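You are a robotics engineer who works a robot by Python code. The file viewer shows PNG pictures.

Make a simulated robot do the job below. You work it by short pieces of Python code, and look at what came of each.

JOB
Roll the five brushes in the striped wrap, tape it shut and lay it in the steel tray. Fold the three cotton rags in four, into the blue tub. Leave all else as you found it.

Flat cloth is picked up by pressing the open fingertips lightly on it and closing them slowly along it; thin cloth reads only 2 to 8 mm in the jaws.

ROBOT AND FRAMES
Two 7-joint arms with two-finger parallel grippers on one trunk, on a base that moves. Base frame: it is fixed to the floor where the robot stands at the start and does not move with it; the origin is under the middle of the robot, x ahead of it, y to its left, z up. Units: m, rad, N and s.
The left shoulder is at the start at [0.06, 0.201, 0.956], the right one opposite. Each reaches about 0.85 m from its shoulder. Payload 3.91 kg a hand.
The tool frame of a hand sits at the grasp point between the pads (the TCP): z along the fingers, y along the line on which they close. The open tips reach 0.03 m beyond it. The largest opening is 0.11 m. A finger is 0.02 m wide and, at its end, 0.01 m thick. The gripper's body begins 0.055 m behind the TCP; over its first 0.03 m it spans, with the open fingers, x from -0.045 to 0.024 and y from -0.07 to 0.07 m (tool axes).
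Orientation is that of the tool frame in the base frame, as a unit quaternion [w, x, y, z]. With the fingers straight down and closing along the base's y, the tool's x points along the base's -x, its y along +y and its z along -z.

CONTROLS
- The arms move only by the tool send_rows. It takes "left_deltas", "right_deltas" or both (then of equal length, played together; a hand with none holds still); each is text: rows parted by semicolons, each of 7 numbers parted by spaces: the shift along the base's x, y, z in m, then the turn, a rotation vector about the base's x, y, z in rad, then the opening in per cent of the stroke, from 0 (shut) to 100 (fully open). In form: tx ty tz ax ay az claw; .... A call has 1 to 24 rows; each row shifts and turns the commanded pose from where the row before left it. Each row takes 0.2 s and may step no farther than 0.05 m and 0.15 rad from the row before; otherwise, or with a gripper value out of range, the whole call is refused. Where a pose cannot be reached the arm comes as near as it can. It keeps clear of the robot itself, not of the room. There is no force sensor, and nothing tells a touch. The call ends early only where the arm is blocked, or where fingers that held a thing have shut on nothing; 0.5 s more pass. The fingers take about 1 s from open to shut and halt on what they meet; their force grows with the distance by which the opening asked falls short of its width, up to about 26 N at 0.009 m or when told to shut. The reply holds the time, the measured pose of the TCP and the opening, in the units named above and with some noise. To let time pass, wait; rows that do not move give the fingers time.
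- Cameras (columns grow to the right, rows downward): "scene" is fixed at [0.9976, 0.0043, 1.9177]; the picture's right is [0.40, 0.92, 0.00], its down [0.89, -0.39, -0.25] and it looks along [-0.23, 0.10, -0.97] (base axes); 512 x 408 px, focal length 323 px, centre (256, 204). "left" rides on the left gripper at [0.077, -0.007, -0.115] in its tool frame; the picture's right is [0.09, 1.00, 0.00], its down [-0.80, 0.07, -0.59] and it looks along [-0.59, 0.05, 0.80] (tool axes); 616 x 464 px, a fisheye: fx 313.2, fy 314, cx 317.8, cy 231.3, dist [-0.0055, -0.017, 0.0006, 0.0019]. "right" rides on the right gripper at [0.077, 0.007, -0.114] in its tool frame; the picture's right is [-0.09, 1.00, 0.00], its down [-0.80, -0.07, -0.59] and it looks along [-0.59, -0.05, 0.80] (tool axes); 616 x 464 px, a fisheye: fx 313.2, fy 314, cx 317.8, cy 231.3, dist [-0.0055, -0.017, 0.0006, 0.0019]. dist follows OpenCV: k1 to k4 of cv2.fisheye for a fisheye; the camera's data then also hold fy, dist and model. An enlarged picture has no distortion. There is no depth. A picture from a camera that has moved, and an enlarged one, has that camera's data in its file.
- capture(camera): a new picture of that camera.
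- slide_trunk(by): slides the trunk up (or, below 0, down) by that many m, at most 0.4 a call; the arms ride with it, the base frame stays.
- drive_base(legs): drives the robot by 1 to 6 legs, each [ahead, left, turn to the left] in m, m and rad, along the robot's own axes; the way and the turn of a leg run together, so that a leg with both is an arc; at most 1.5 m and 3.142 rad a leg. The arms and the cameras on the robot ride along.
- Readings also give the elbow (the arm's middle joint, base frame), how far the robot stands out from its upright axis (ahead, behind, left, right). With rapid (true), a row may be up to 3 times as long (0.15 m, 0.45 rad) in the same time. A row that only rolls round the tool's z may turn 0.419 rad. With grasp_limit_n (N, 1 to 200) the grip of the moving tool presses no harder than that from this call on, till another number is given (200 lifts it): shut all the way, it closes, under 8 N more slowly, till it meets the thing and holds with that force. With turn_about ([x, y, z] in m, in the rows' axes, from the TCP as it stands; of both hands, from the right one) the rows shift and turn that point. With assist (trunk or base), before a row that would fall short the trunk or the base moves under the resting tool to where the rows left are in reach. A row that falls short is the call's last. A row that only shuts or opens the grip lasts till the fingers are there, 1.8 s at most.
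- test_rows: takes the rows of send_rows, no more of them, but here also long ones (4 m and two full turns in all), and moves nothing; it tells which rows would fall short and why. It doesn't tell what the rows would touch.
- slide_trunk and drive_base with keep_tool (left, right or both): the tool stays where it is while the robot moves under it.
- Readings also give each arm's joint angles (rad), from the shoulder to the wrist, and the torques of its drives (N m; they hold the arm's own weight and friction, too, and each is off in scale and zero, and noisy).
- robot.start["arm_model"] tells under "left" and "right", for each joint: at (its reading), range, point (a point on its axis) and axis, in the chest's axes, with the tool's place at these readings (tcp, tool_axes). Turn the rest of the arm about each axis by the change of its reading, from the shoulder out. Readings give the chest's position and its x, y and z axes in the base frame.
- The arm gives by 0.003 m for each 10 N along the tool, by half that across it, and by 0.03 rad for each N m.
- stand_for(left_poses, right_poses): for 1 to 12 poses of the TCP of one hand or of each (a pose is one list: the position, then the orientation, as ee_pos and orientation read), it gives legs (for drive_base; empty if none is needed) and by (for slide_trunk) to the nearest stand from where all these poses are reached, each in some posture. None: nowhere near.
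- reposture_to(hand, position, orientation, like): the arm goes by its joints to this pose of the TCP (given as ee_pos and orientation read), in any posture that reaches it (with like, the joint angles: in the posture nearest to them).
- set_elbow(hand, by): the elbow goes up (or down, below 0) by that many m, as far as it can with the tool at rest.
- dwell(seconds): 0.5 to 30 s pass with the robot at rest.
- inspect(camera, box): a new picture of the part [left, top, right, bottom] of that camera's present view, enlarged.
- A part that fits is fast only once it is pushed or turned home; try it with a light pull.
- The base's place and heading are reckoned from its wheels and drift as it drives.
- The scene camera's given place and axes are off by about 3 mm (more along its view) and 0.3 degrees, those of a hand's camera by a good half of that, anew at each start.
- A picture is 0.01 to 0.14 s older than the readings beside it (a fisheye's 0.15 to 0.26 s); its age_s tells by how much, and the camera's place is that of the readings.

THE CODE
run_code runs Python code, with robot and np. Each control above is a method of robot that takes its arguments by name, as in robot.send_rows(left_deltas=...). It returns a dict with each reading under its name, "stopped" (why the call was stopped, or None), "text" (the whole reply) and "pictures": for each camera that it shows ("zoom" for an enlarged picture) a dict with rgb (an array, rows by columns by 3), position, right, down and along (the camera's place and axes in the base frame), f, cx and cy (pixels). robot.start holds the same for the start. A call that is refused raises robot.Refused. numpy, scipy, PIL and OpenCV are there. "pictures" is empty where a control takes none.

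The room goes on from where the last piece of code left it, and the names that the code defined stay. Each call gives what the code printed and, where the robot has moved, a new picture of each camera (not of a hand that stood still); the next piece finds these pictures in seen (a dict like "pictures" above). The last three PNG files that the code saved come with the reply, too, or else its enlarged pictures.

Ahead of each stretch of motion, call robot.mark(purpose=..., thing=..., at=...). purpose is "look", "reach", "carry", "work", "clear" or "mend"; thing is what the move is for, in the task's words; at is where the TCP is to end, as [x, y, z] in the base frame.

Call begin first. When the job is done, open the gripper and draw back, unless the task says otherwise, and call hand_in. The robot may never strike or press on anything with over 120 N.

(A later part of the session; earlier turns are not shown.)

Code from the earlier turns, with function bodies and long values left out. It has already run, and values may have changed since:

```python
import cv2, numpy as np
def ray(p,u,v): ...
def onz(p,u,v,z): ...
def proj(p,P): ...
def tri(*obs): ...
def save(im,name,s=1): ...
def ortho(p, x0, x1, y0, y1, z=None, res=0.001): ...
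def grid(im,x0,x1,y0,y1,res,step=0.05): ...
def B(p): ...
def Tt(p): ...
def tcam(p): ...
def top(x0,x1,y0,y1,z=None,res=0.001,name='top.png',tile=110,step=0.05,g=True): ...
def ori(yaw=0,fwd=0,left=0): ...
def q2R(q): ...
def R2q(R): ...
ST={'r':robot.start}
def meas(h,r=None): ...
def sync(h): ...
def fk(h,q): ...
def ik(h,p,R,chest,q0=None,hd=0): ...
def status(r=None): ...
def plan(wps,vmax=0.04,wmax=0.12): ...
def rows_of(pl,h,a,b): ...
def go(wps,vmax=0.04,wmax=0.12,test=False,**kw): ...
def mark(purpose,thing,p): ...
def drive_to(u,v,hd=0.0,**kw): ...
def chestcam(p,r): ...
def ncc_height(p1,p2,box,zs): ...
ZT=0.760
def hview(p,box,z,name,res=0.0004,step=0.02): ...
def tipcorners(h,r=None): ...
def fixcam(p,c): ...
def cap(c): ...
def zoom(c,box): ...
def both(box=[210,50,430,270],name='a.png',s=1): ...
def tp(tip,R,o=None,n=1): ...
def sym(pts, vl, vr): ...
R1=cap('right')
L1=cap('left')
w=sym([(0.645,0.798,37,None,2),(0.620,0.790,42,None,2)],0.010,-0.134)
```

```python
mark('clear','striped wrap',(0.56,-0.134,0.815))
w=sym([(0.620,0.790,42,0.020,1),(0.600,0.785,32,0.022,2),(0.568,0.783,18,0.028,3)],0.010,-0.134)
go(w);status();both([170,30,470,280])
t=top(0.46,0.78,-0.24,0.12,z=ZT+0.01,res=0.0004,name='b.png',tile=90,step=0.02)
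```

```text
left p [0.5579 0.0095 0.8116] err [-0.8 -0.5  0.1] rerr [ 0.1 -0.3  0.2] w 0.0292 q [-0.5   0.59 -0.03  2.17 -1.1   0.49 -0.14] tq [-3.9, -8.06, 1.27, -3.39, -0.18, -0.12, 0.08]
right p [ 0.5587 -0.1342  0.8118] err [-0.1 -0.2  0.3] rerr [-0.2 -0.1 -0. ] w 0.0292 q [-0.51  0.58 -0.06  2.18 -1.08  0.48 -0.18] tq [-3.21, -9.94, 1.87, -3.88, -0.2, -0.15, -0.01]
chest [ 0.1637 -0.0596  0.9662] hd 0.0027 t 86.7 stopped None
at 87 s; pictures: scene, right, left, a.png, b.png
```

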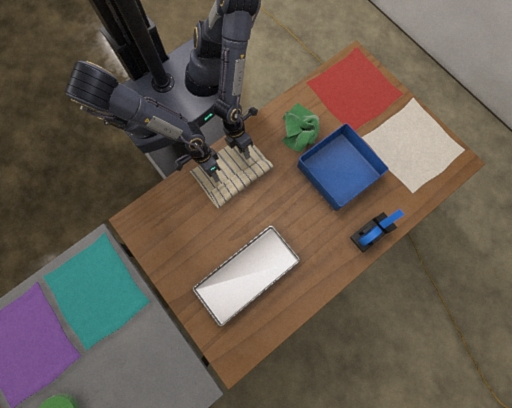

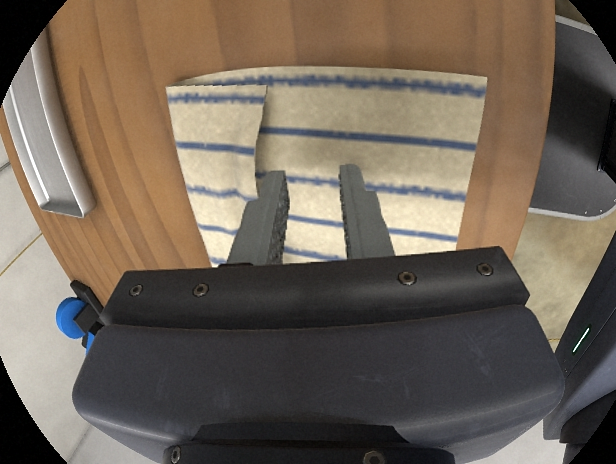

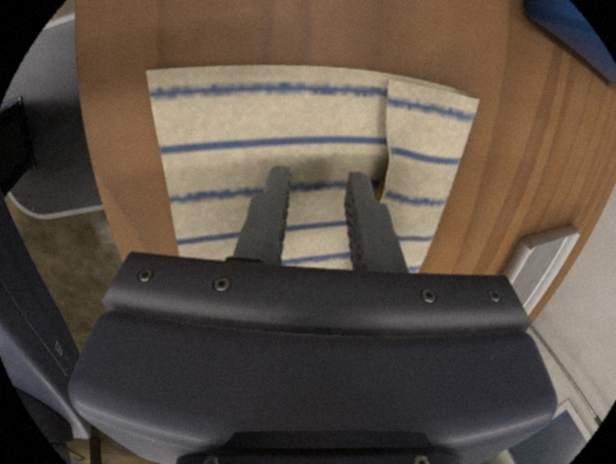

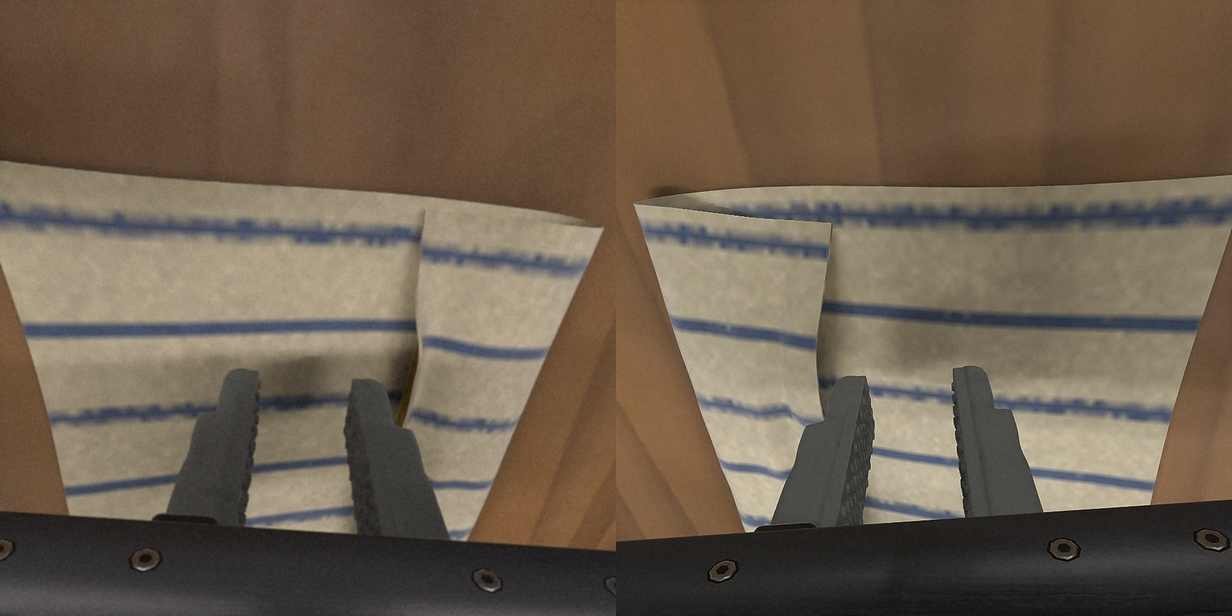

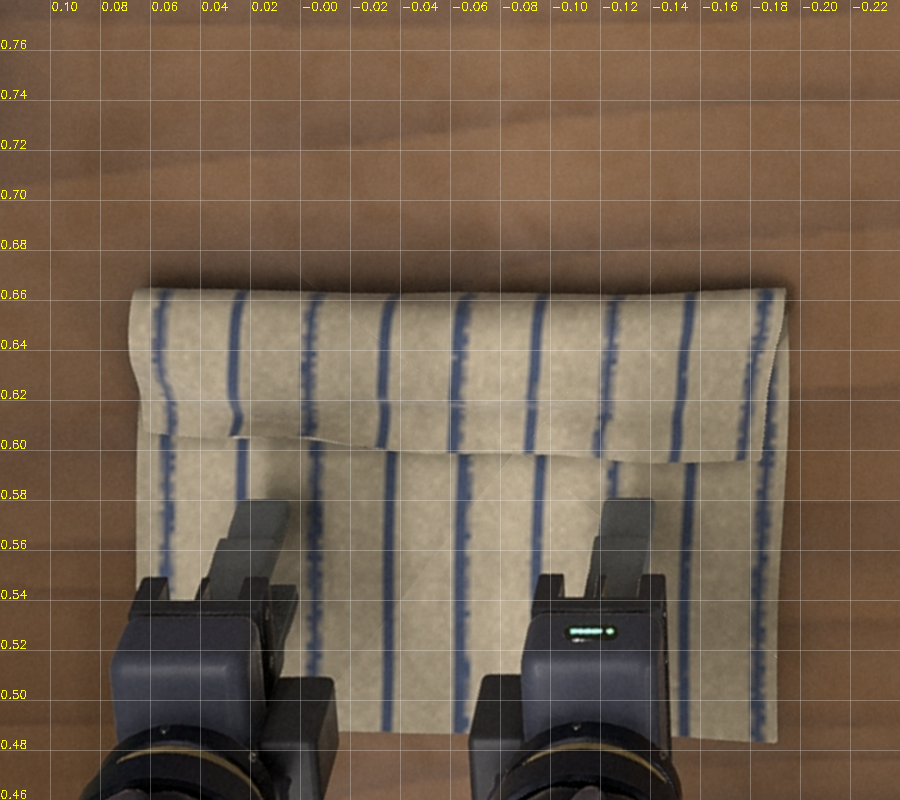

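```python
R1=cap('right');L1=cap('left')
print('near edge R',[onz(R1,*uv,0.7615) for uv in[(487,77),(475,150),(458,245)]],'L',[onz(L1,*uv,0.7615) for uv in[(147,71),(161,150),(177,250)]])
```

```text
near edge R [array([ 0.4831, -0.1916,  0.7615]), array([ 0.4857, -0.1527,  0.7615]), array([ 0.4855, -0.0902,  0.7615])] L [array([0.4838, 0.0703, 0.7615]), array([0.4873, 0.0281, 0.7615]), array([ 0.4858, -0.0383,  0.7615])]
at 87 s; pictures: none, as the robot has not moved
```

```python
mark('reach','striped wrap',(0.518,-0.132,0.79))
def two(l,r): return {'left':l,'right':r}
w=two([((0.512,0.008,0.808),ori(-90,3),0.030),((0.5055,0.008,0.797),ori(-90),0.030,2),((0.5055,0.008,0.790),None,None,2),(None,None,None,1),((0.518,0.008,0.7905),None,0.0,4)],
      [((0.512,-0.132,0.808),ori(90,3),0.030),((0.5045,-0.132,0.797),ori(90),0.030,2),((0.5045,-0.132,0.7895),None,None,2),(None,None,None,1),((0.517,-0.132,0.790),None,0.0,4)])
go(w,test=True);go(w);status();both([170,30,470,280])
```

```text
12 rows: every row is in reach
left p [0.5172 0.0066 0.7915] err [-0.8 -1.4  1. ] rerr [ 0.2 -0.   0. ] w 0.002 q [-0.29  0.65  0.18  2.1  -0.71  0.69 -0.51] tq [-3.9, -7.98, 1.18, -2.8, -0.18, -0.19, 0.07]
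right p [ 0.5176 -0.1321  0.7915] err [ 0.6 -0.1  1.5] rerr [0.1 0.2 0.1] w 0.002 q [-0.29  0.64  0.16  2.1  -0.69  0.68 -0.55] tq [-3.41, -9.63, 2.39, -3.25, -0.04, -0.22, -0.1]
chest [ 0.1634 -0.0596  0.9662] hd 0.0027 t 89.6 stopped None
at 90 s; pictures: scene, right, left, a.png
```

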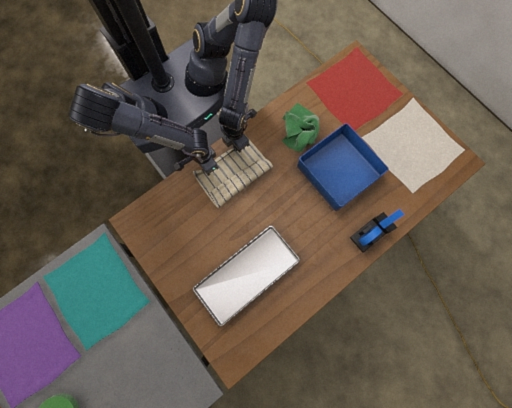

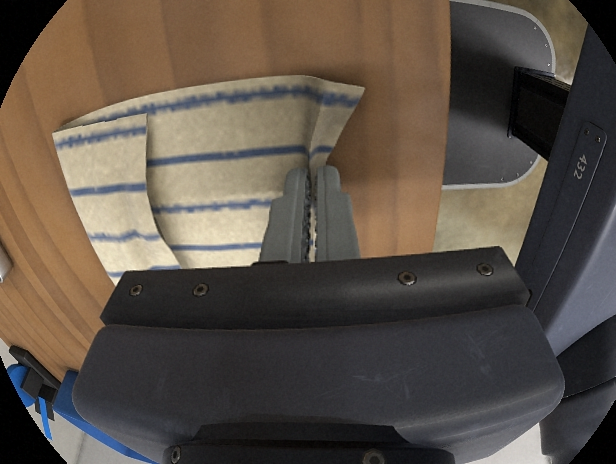

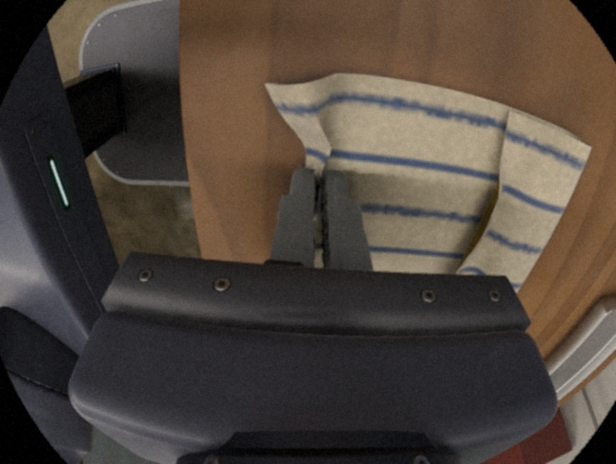

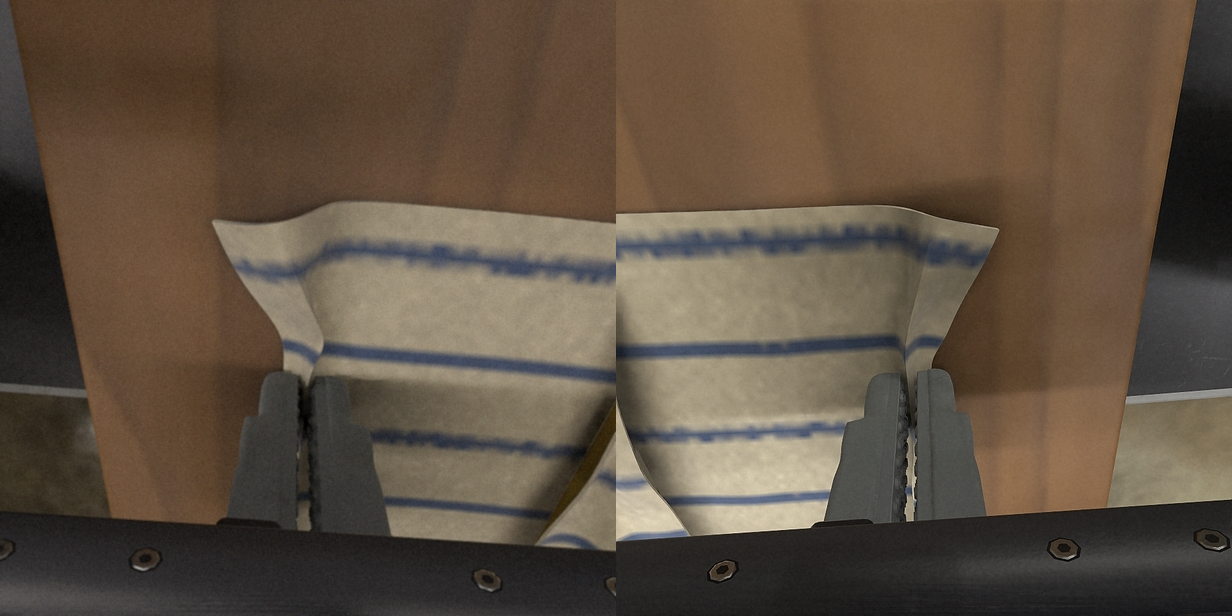

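```python
mark('work','striped wrap',(0.70,-0.132,0.81))
w=sym([(0.526,0.785,-2,None,2),(0.572,0.808,-9,None,2),(0.630,0.811,-18,None,2),(0.670,0.799,-26,None,2),(0.686,0.784,-32,None,2)],0.008,-0.132)
go(w,test=True);go(w);status();both([170,30,470,280])
t=top(0.50,0.80,-0.24,0.12,z=ZT+0.02,res=0.0004,name='b.png',tile=90,step=0.02)
```

```text
10 rows: every row is in reach
left p [0.7011 0.0071 0.8093] err [-0.8 -0.9 -0.1] rerr [ 0.1 -0.3 -0.1] w 0.002 q [-0.13  1.25  0.26  0.79 -0.38  1.76 -1.12] tq [-7.4, -15.78, 2.52, -4.15, 0.1, 0.5, -0.06]
right p [ 0.7023 -0.1316  0.8097] err [0.4 0.4 0.3] rerr [-0.1 -0.3  0.2] w 0.002 q [-0.13  1.24  0.24  0.8  -0.37  1.76 -1.14] tq [-6.71, -19.55, 2.83, -4.98, 0.23, 0.53, -0.02]
chest [ 0.1651 -0.0596  0.9662] hd 0.0027 t 92.2 stopped None
at 92 s; pictures: scene, right, left, a.png, b.png
```

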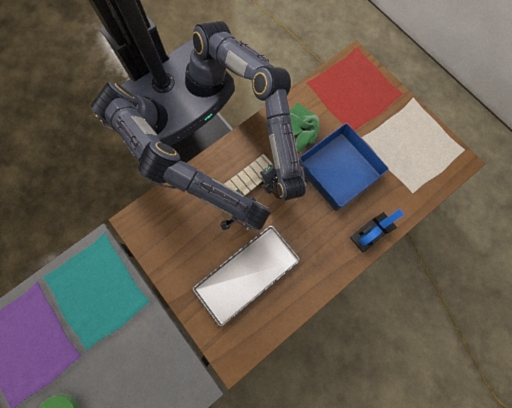

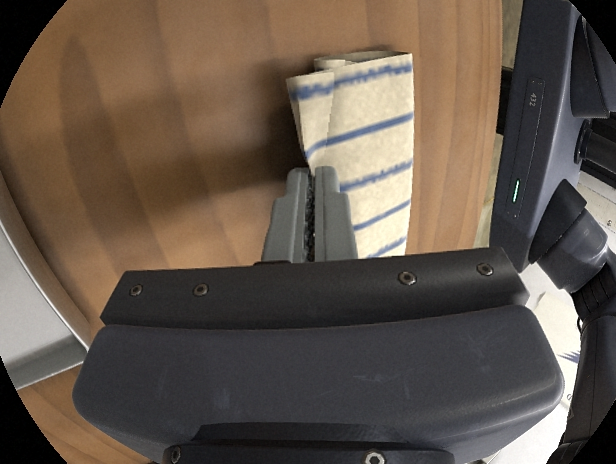

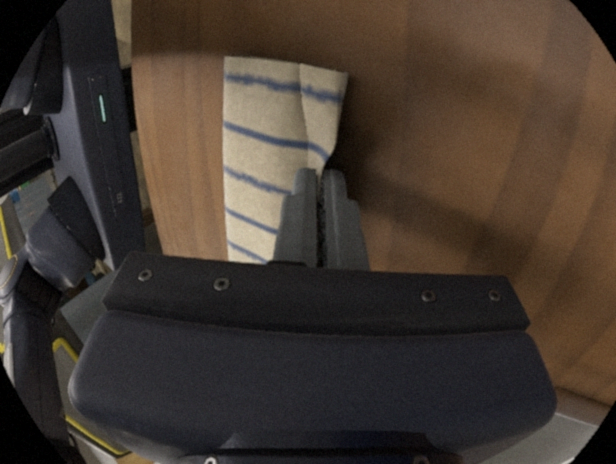

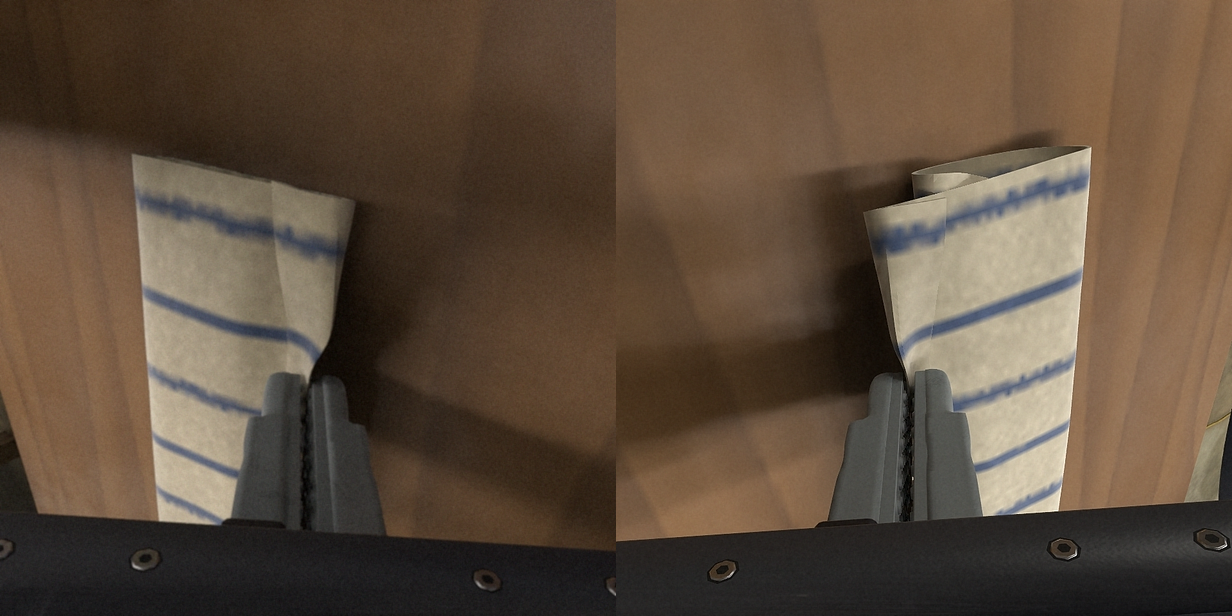

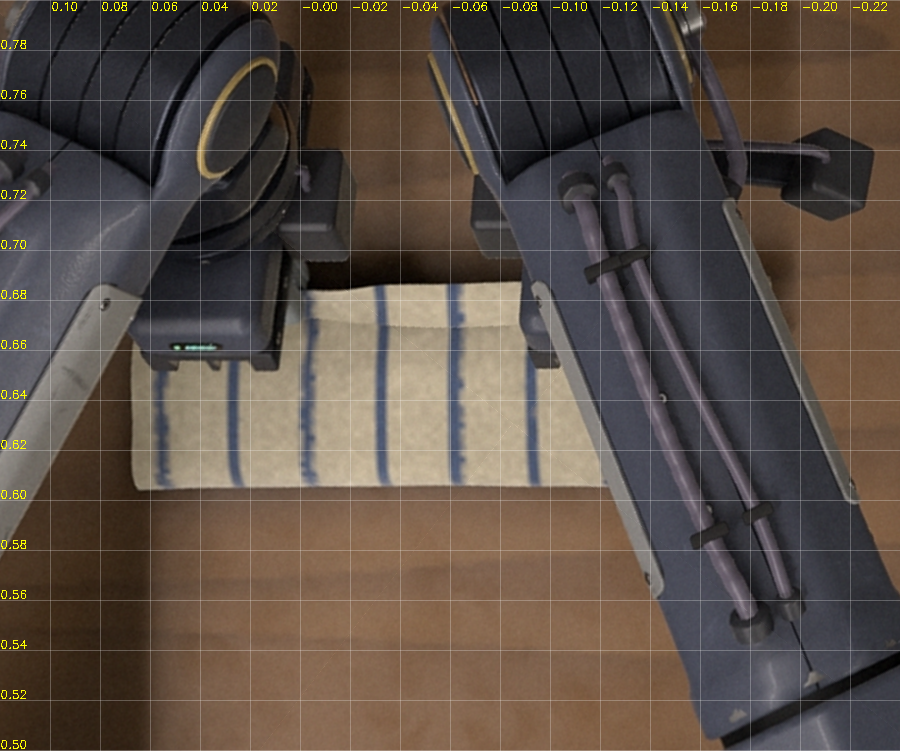

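```python
mark('work','striped wrap',(0.745,-0.132,0.825))
w=sym([(0.697,0.780,-32,None,2),(0.697,0.780,-32,0.020,1),(0.718,0.778,-20,0.024,2),(0.742,0.784,-12,0.03,2),(0.735,0.81,-8,0.05,2)],0.008,-0.132)
go(w,test=True);go(w);status();both([170,30,470,280])
t=top(0.50,0.80,-0.24,0.12,z=ZT+0.02,res=0.0004,name='b.png',tile=90,step=0.02)
```

```text
9 rows: every row is in reach
left p [0.7382 0.0075 0.839 ] err [-1.  -0.5 -0.7] rerr [ 0.1 -0.2 -0.1] w 0.0496 q [-0.17  1.03  0.23  1.05 -0.5   1.36 -1.06] tq [-8.15, -14.82, 2.86, -4.57, -0.01, 0.0, 0.04]
right p [ 0.7395 -0.1321  0.8394] err [ 0.4 -0.1 -0.3] rerr [-0.1 -0.1  0.2] w 0.0503 q [-0.16  1.03  0.21  1.05 -0.48  1.36 -1.08] tq [-6.33, -19.31, 3.42, -5.46, 0.15, 0.18, -0.04]
chest [ 0.1651 -0.0596  0.9662] hd 0.0027 t 94.9 stopped None
at 95 s; pictures: scene, right, left, a.png, b.png
```

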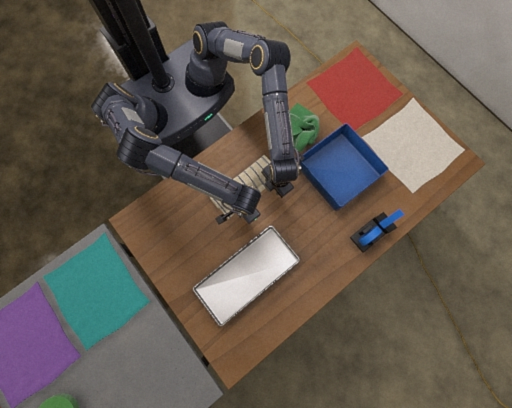

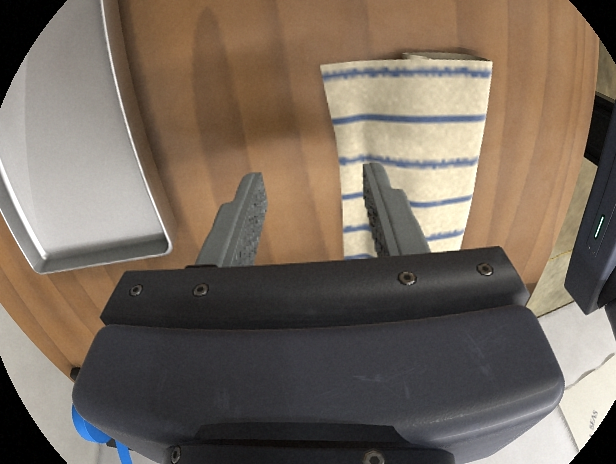

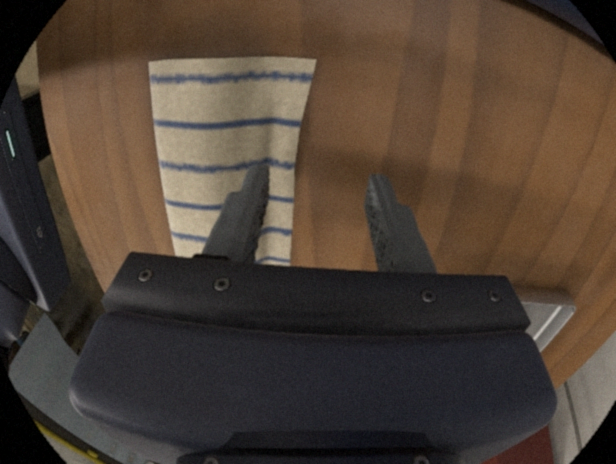

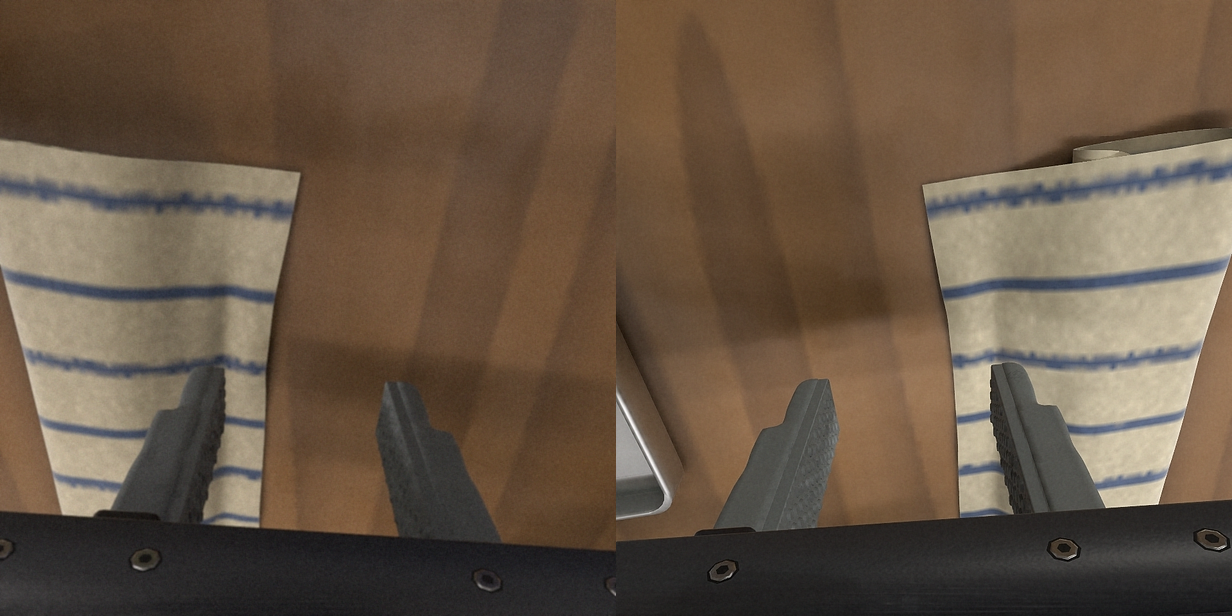

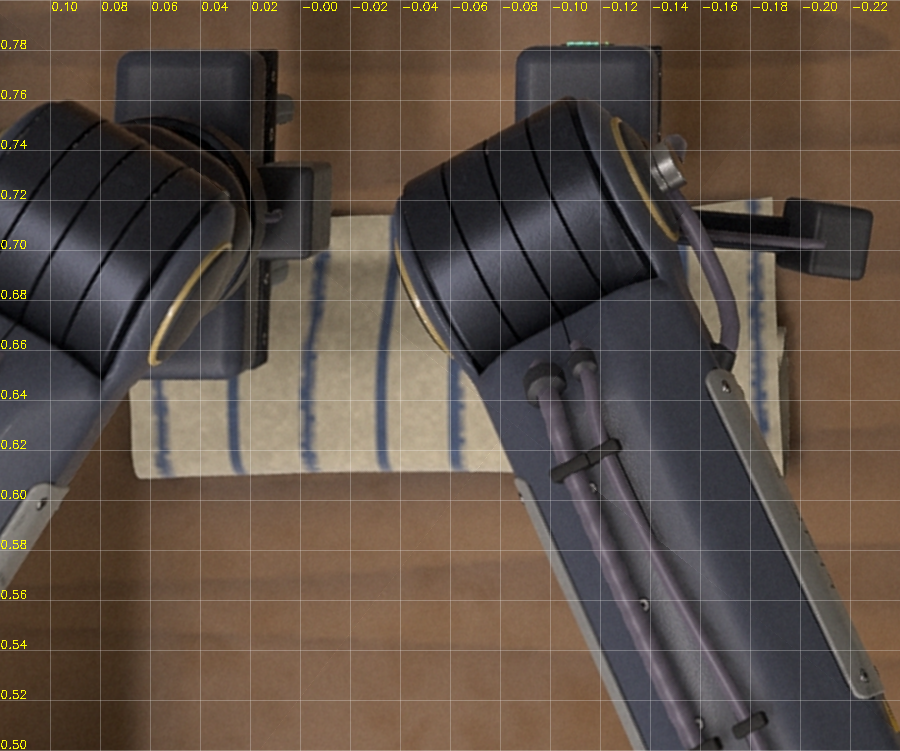

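```python
c=Tt(ST['r']['chest position'])
q=None
for u,z,f in[(0.641,0.7635,0),(0.63,0.79,20),(0.62,0.81,40),(0.61,0.825,60),(0.61,0.835,75),(0.61,0.84,85),(0.61,0.85,95)]:
    p,R,_,_=tp((u,-0.05,z),ori(-90,f));q,e=ik('left',p,R,c,q);print('L',f,q,e,'elbow',fk('left',q)[2][3]+c,'wrist',fk('left',q)[2][5]+c)
q=None
for u,z,f in[(0.63,0.87,-45),(0.59,0.83,-45),(0.59,0.83,-52),(0.60,0.80,-20),(0.62,0.77,15)]:
    p,R,_,_=tp((u,-0.082,z),ori(90,f));q,e=ik('right',p,R,c,q);print('R',f,q,e,'elbow',fk('right',q)[2][3]+c,'wrist',fk('right',q)[2][5]+c)
R1=cap('right');L1=cap('left')
print('near side',[onz(R1,*uv,0.776) for uv in[(492,62),(480,150),(462,245)]],[onz(L1,*uv,0.776) for uv in[(149,63),(158,150),(174,250)]])
print('tail',[onz(R1,*uv,0.763) for uv in[(321,66),(337,150),(344,250)]],[onz(L1,*uv,0.763) for uv in[(317,59),(297,150),(291,250)]],'inner far',onz(R1,403,55,0.772))
```

```text
L 0 [-0.304   0.9147  0.1847  1.5682 -0.5965  0.9179 -0.7139] 0.0 elbow [0.4788 0.1374 1.1881] wrist [ 0.641  -0.05    0.9985]
L 20 [-0.5654  0.7455 -0.0331  1.8912 -0.9296  0.569  -0.2763] 0.0001 elbow [0.4168 0.1118 1.2422] wrist [ 0.5497 -0.05    1.0109]
L 40 [-0.6209  0.7149  0.0396  2.1413 -1.7906  0.6838  0.6362] 0.0001 elbow [0.4034 0.1084 1.2508] wrist [ 0.469  -0.05    0.9901]
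L 60 [-0.6956  0.8501  0.0642  2.3011 -2.1961  1.1243  1.1473] 0.0 elbow [0.4182 0.0656 1.2322] wrist [ 0.4065 -0.05    0.9426]
L 75 [-0.7679  1.0366  0.0072  2.3244 -2.3052  1.4735  1.3723] 0.0 elbow [0.4325 0.0112 1.1978] wrist [ 0.383  -0.05    0.8959]
L 85 [-0.804   1.1805 -0.0415  2.2986 -2.3242  1.6914  1.4911] 0.0 elbow [ 0.4402 -0.0254  1.1649] wrist [ 0.3759 -0.05    0.8605]
L 95 [-0.8272  1.2997 -0.0894  2.2518 -2.3156  1.8776  1.5778] 0.0 elbow [ 0.4438 -0.0521  1.1341] wrist [ 0.3759 -0.05    0.8296]
R -45 [-0.3228  1.1602  0.0008  0.8337 -0.0058  1.9571 -1.101 ] 0.0086 elbow [ 0.5173 -0.2149  1.1274] wrist [ 0.7872 -0.086   1.0385]
R -45 [-0.3223  1.1295  0.0007  1.0507 -0.0057  1.8069 -1.1004] 0.0 elbow [ 0.5133 -0.2195  1.1358] wrist [ 0.7562 -0.082   0.9962]
R -52 [-0.2955  1.2157  0.0106  0.9389  0.0272  1.9416 -1.0976] 0.0 elbow [ 0.5267 -0.2146  1.109 ] wrist [ 0.7752 -0.082   0.9747]
R -20 [-0.408   0.9183 -0.0326  1.4187 -0.1525  1.2688 -1.0463] 0.0 elbow [ 0.4699 -0.2312  1.1962] wrist [ 0.6804 -0.082   1.0208]
R 15 [-0.7742  0.8066 -0.3699  1.8892 -0.3876  0.4472 -0.749 ] 0.0001 elbow [ 0.3977 -0.1809  1.245 ] wrist [ 0.5592 -0.082   0.997 ]
near side [array([ 0.6071, -0.1932,  0.776 ]), array([ 0.6104, -0.1281,  0.776 ]), array([ 0.61  , -0.0403,  0.776 ])] [array([0.6125, 0.0678, 0.776 ]), array([0.6134, 0.0041, 0.776 ]), array([ 0.61  , -0.0894,  0.776 ])]
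tail [array([ 0.7201, -0.1881,  0.763 ]), array([ 0.7141, -0.1317,  0.763 ]), array([ 0.7129, -0.0462,  0.763 ])] [array([0.7216, 0.0684, 0.763 ]), array([0.7136, 0.0074, 0.763 ]), array([ 0.713 , -0.0781,  0.763 ])] inner far [ 0.6716 -0.1937  0.772 ]
at 95 s; pictures: none, as the robot has not moved
```

```python
mark('reach','rolled wrap',(0.641,-0.050,0.7945))
w=two([((0.67,-0.025,0.85),ori(-90,-3),0.08),((0.642,-0.048,0.835),ori(-90,0),0.086,2),((0.642,-0.048,0.7945),None,0.086,3),(None,None,0.0)],
      [((0.72,-0.18,0.865),ori(90,-14),0.06),((0.69,-0.21,0.885),ori(90,-22),0.07),((0.675,-0.215,0.89),ori(90,-28),0.07),None])
go(w,test=True);go(w,grasp_limit_n=12);status();both([130,20,510,300])
t=top(0.50,0.80,-0.24,0.12,z=ZT+0.02,res=0.0004,name='b.png',tile=90,step=0.02)
```

```text
8 rows: every row is in reach
left p [ 0.6408 -0.0487  0.7941] err [-1.2 -0.7 -0.4] rerr [0.  0.2 0. ] w 0.0408 q [-0.3   0.91  0.19  1.57 -0.6   0.92 -0.72] tq [-5.31, -12.15, 3.07, -3.62, -0.03, 0.04, -0.08]
right p [ 0.6748 -0.2158  0.8901] err [-0.2 -0.8  0.1] rerr [ 0.2 -0.   0.2] w 0.07 q [-0.03  0.91  0.22  1.08 -0.37  1.73 -1.22] tq [-5.93, -17.76, 3.18, -5.06, 0.19, 0.44, -0.04]
chest [ 0.1646 -0.06    0.9662] hd 0.0027 t 99.6 stopped None
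at 101 s; pictures: scene, right, left, a.png, b.png
```

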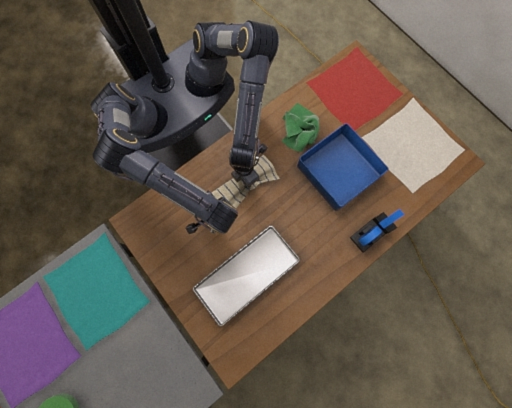

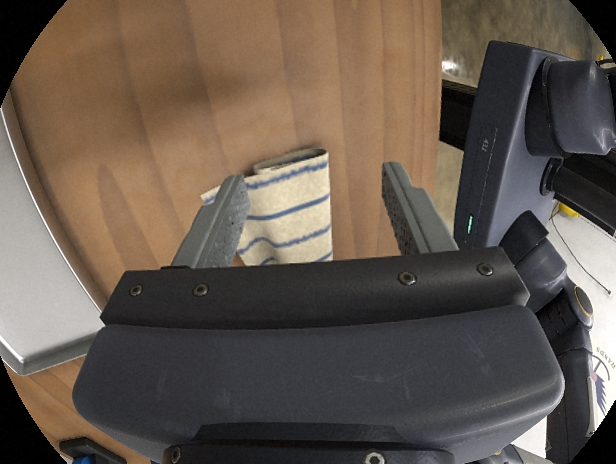

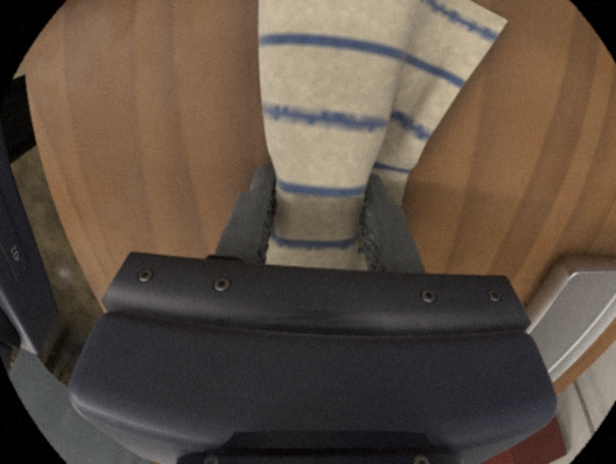

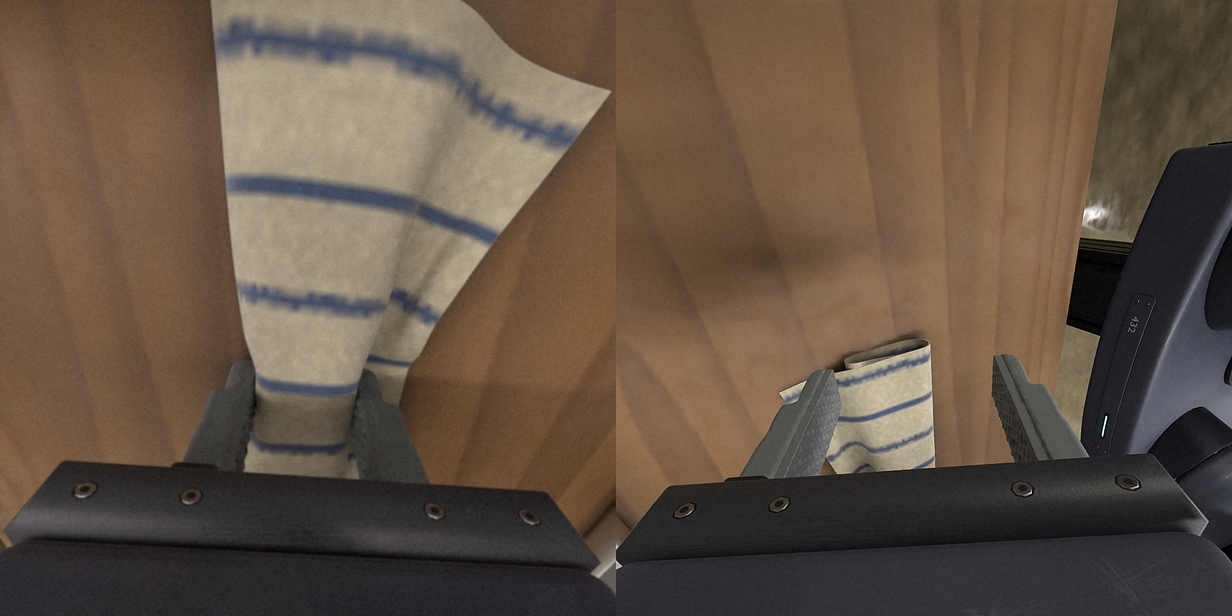

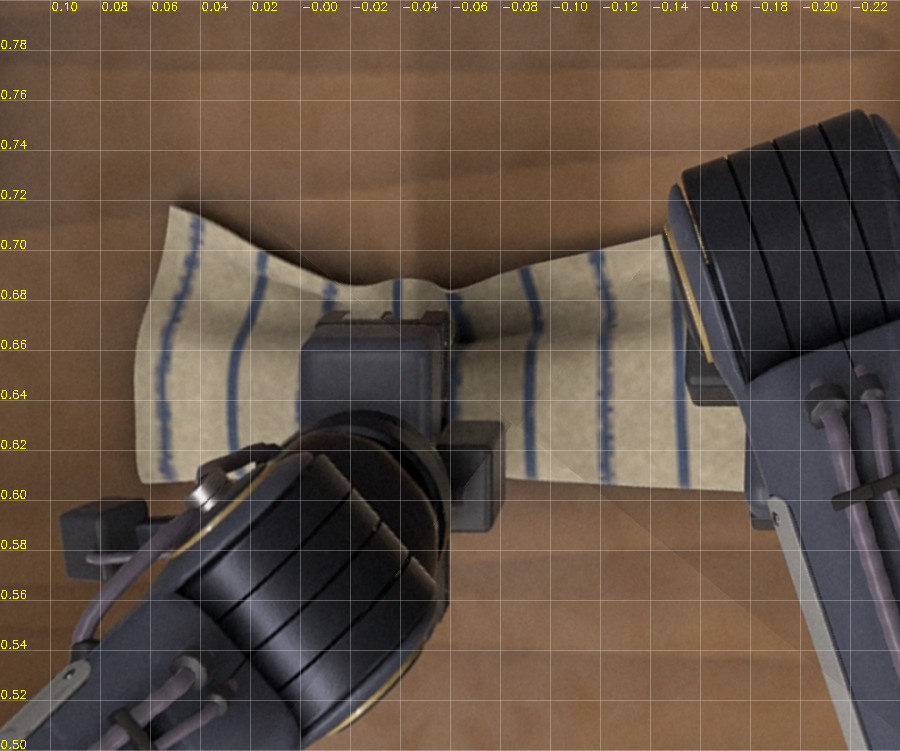

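```python
mark('work','rolled wrap',(0.582,-0.048,0.845))
w={'left':[tp((u,-0.048,z),ori(-90,f),None,n) for u,z,f,n in[(0.640,0.783,6,2),(0.628,0.812,35,3),(0.616,0.834,65,3),(0.612,0.842,85,3)]]}
go(w,test=True);go(w,grasp_limit_n=18);status()
R1=cap('right');a=zoom('right',[230,110,490,300]);save(a['rgb'],'a.png',1.5)
t=top(0.46,0.76,-0.24,0.12,z=0.845,res=0.0004,name='b.png',tile=90,step=0.02)
```

```text
15 rows: every row is in reach
left p [ 0.5808 -0.0493  0.8446] err [-1.3 -1.3 -0. ] rerr [ 0.   0.  -0.2] w 0.002 q [-1.11  1.22 -0.32  2.31 -2.23  1.45  1.69] tq [-3.23, -10.88, -2.39, -0.79, 0.15, 0.9, -0.11]
right p [ 0.6748 -0.2161  0.8899] err [-0.2 -1.1 -0.1] rerr [ 0.2 -0.   0.2] w 0.07 q [-0.03  0.91  0.22  1.08 -0.37  1.73 -1.22] tq [-5.96, -18.02, 3.2, -5.0, 0.21, 0.44, -0.02]
chest [ 0.1641 -0.0603  0.9661] hd 0.0027 t 104.2 stopped None
at 104 s; pictures: scene, left, a.png, b.png
```

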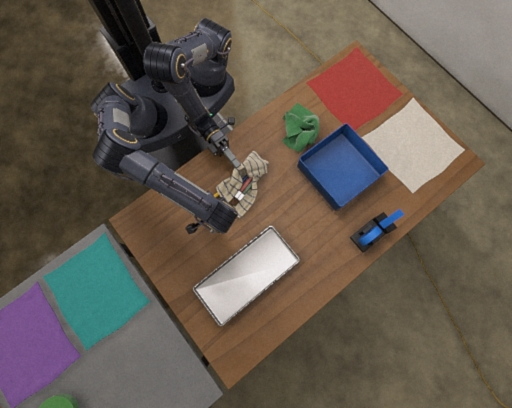

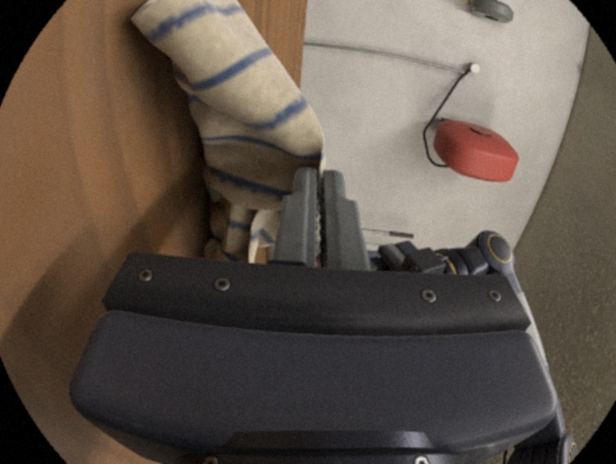

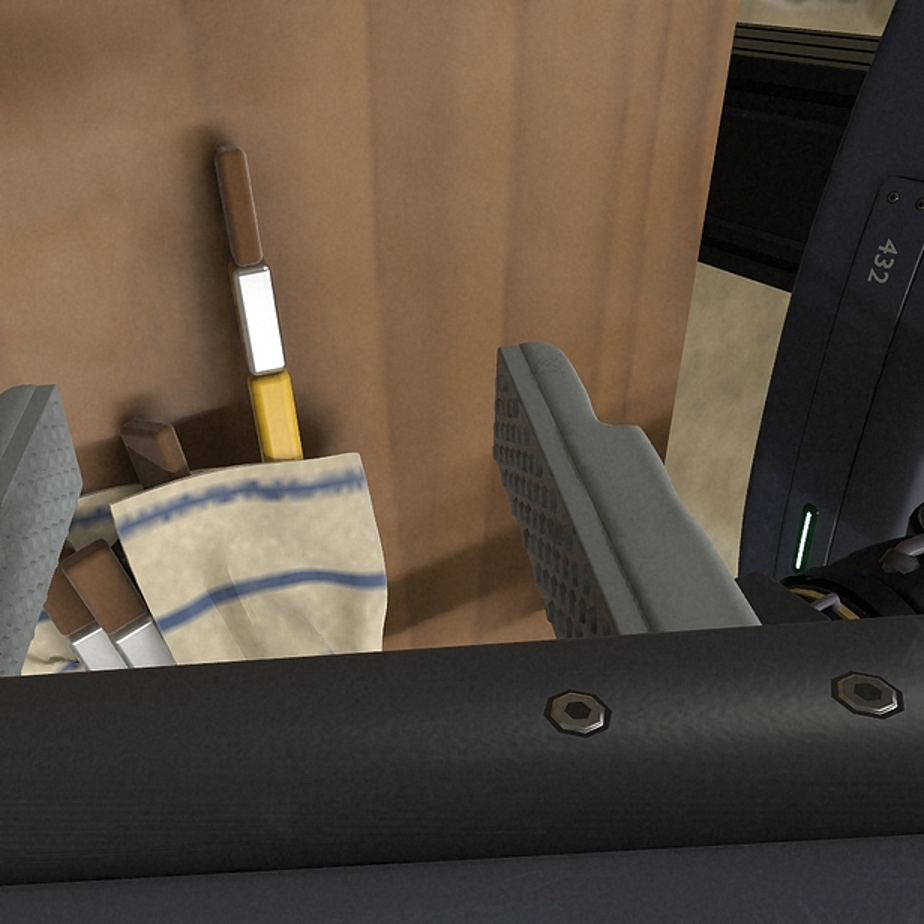

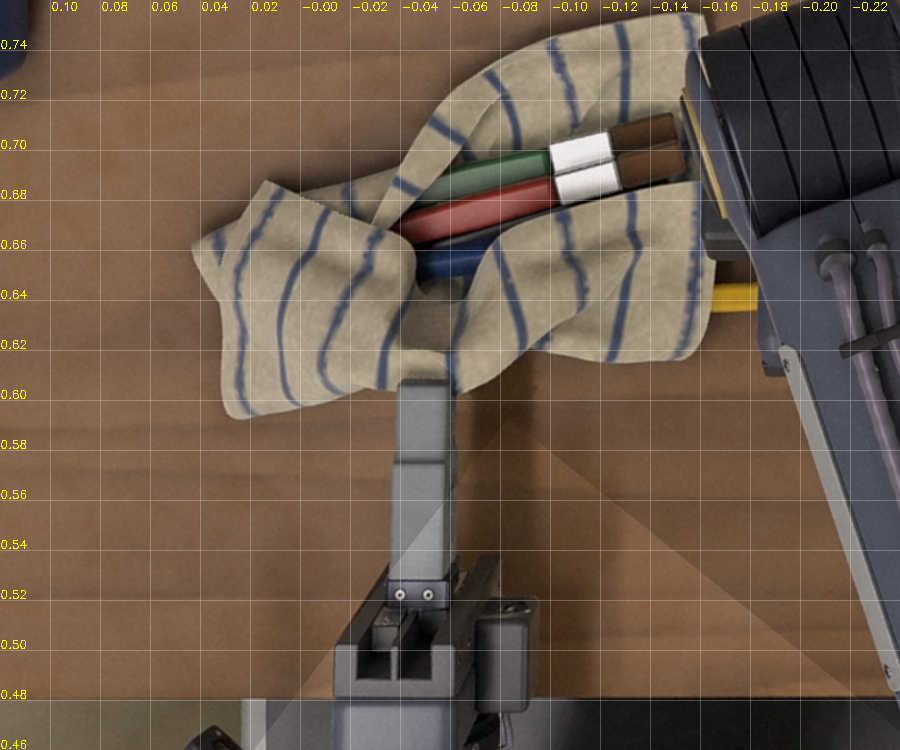

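```python
t=top(0.52,0.80,-0.30,0.12,z=0.775,res=0.0004,name='a.png',tile=75,step=0.02)
save(cap('right')['rgb'],'b.png',1.6)
a=zoom('left',[110,0,390,280]);save(a['rgb'],'c.png',1.4)
```

```text
at 104 s; pictures: a.png, b.png, c.png
```

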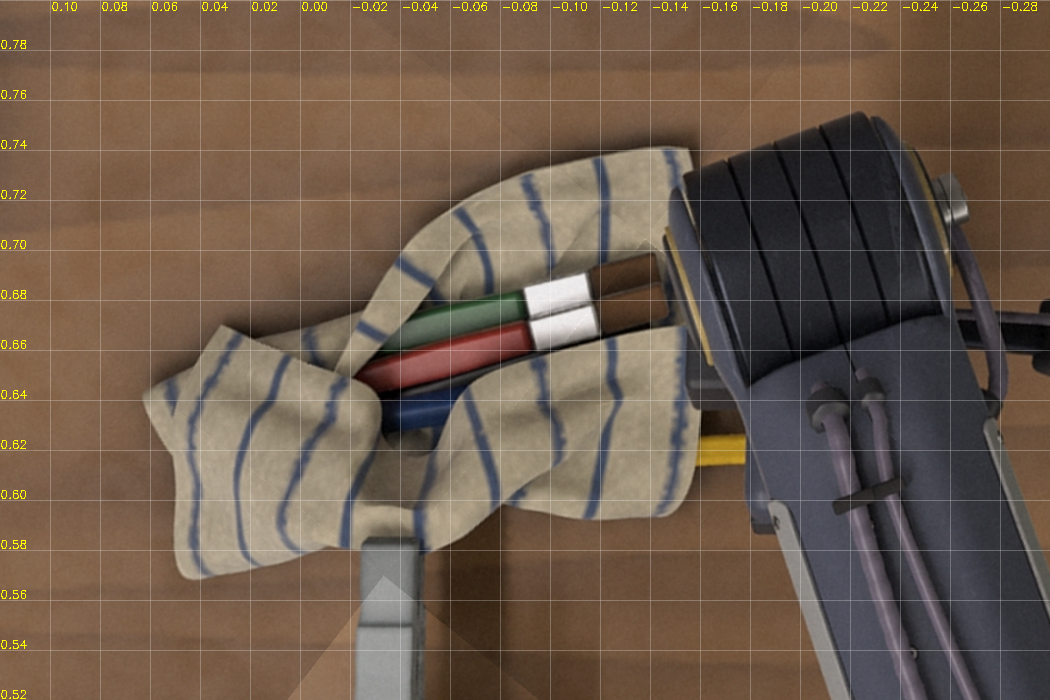

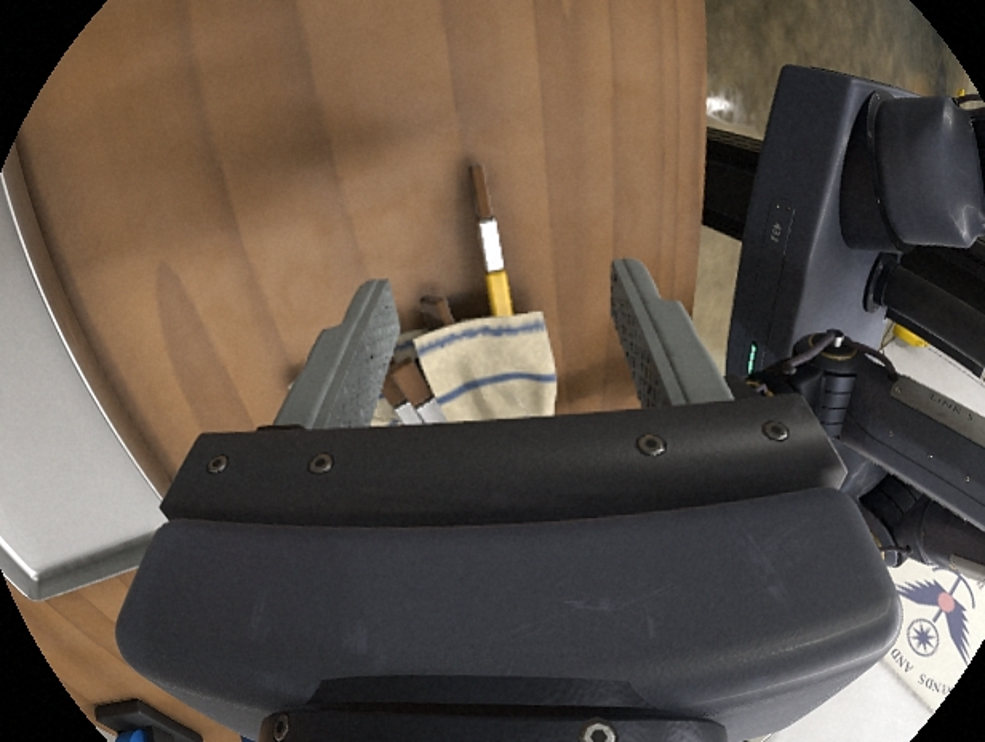

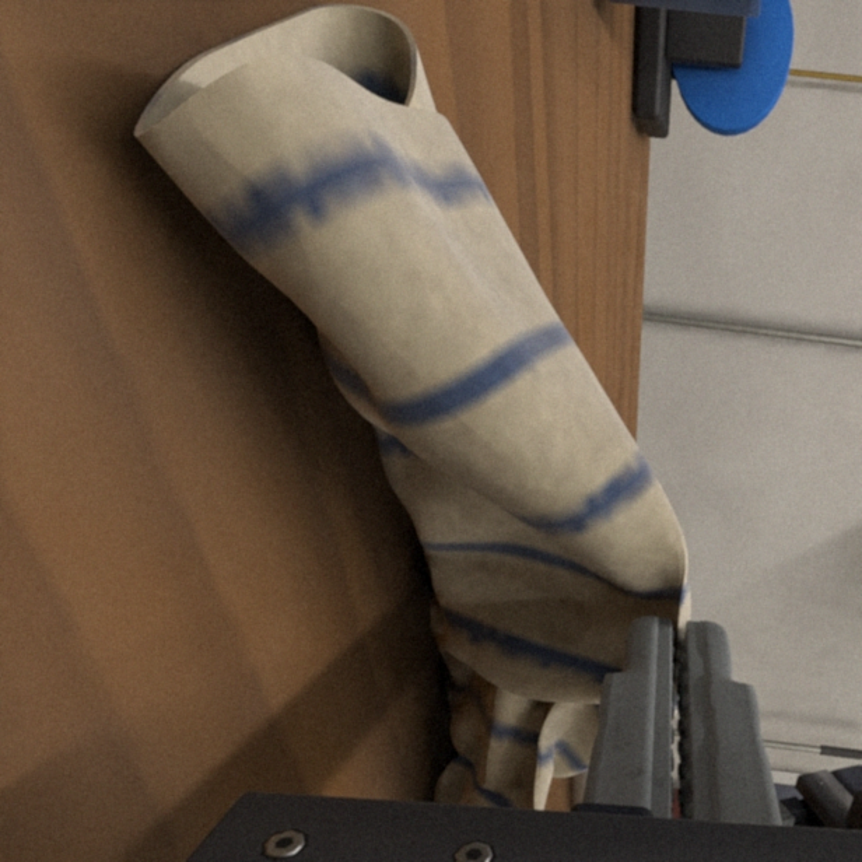

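```python
mark('mend','striped wrap',(0.535,-0.048,0.805))
w={'left':[tp((u,-0.048,z),ori(-90,f),None,n) for u,z,f,n in[(0.585,0.835,62,3),(0.556,0.808,38,3),(0.540,0.780,18,3)]]}
go(w,test=True);go(w);status()
t=top(0.44,0.80,-0.30,0.12,z=0.77,res=0.0004,name='a.png',tile=75,step=0.02)
```

```text
11 rows: every row is in reach
left p [ 0.5297 -0.0491  0.8089] err [-1.1 -1.1  0.4] rerr [-0.2  0.1 -0. ] w 0.002 q [-0.73  0.66 -0.07  2.15 -1.01  0.5  -0.01] tq [-4.43, -8.04, 0.76, -3.11, -0.15, -0.16, -0.01]
right p [ 0.675  -0.2155  0.8898] err [ 0.  -0.5 -0.2] rerr [ 0.2 -0.   0.2] w 0.07 q [-0.03  0.91  0.22  1.08 -0.37  1.73 -1.22] tq [-5.99, -18.38, 3.24, -5.17, 0.19, 0.5, -0.04]
chest [ 0.1643 -0.0599  0.966 ] hd 0.0027 t 107.0 stopped None
at 108 s; pictures: scene, left, a.png
```

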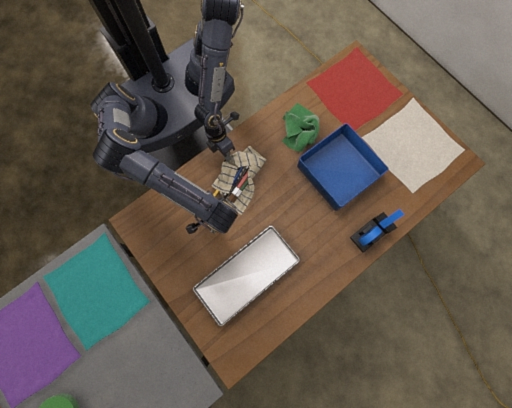

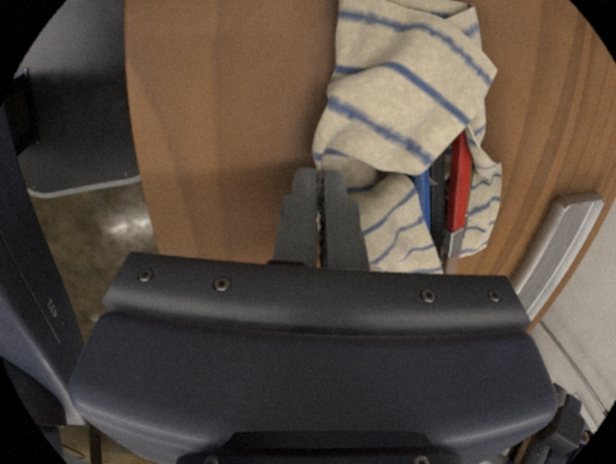

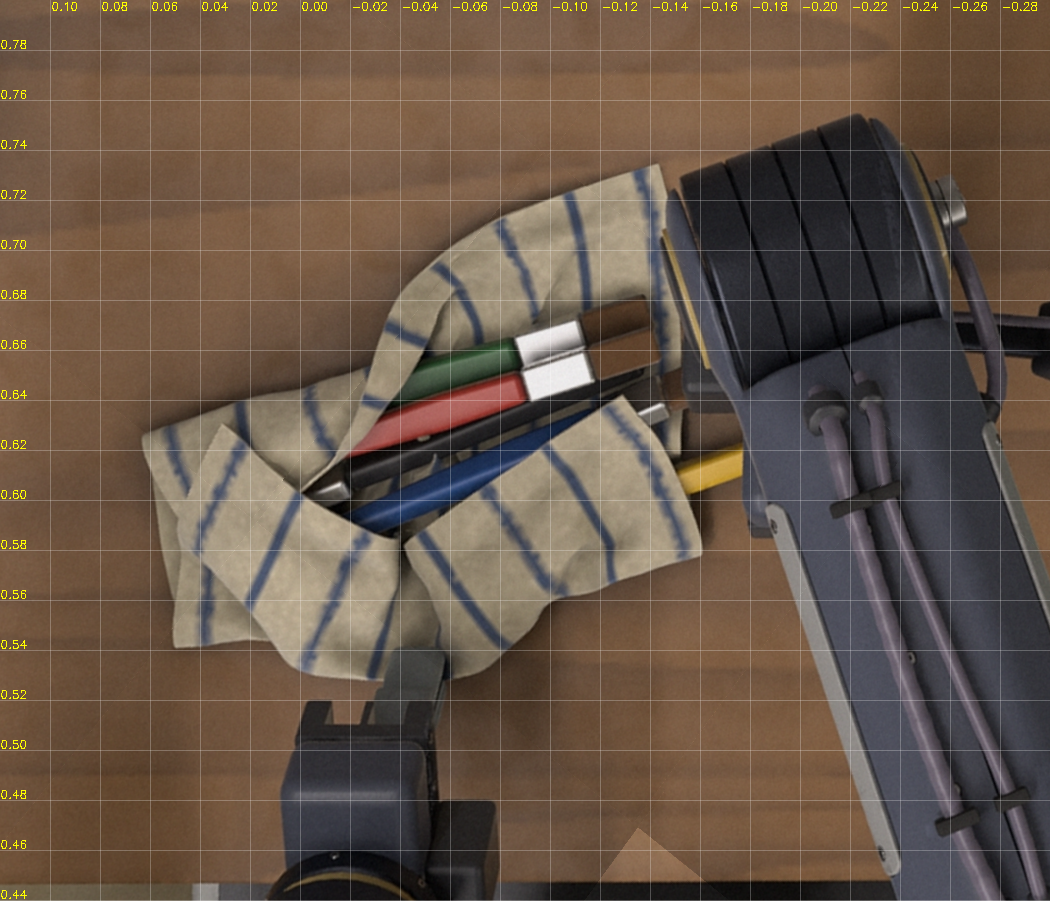

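```python
L1=cap('left');R1=cap('right')
a=zoom('left',[290,0,540,280]);b=zoom('right',[230,90,430,280]);s=zoom('scene',[205,140,280,220])
save(a['rgb'],'a.png',1.5);save(b['rgb'],'b.png',1.5);save(s['rgb'],'c.png',2)
```

```text
at 111 s; pictures: a.png, b.png, c.png
```

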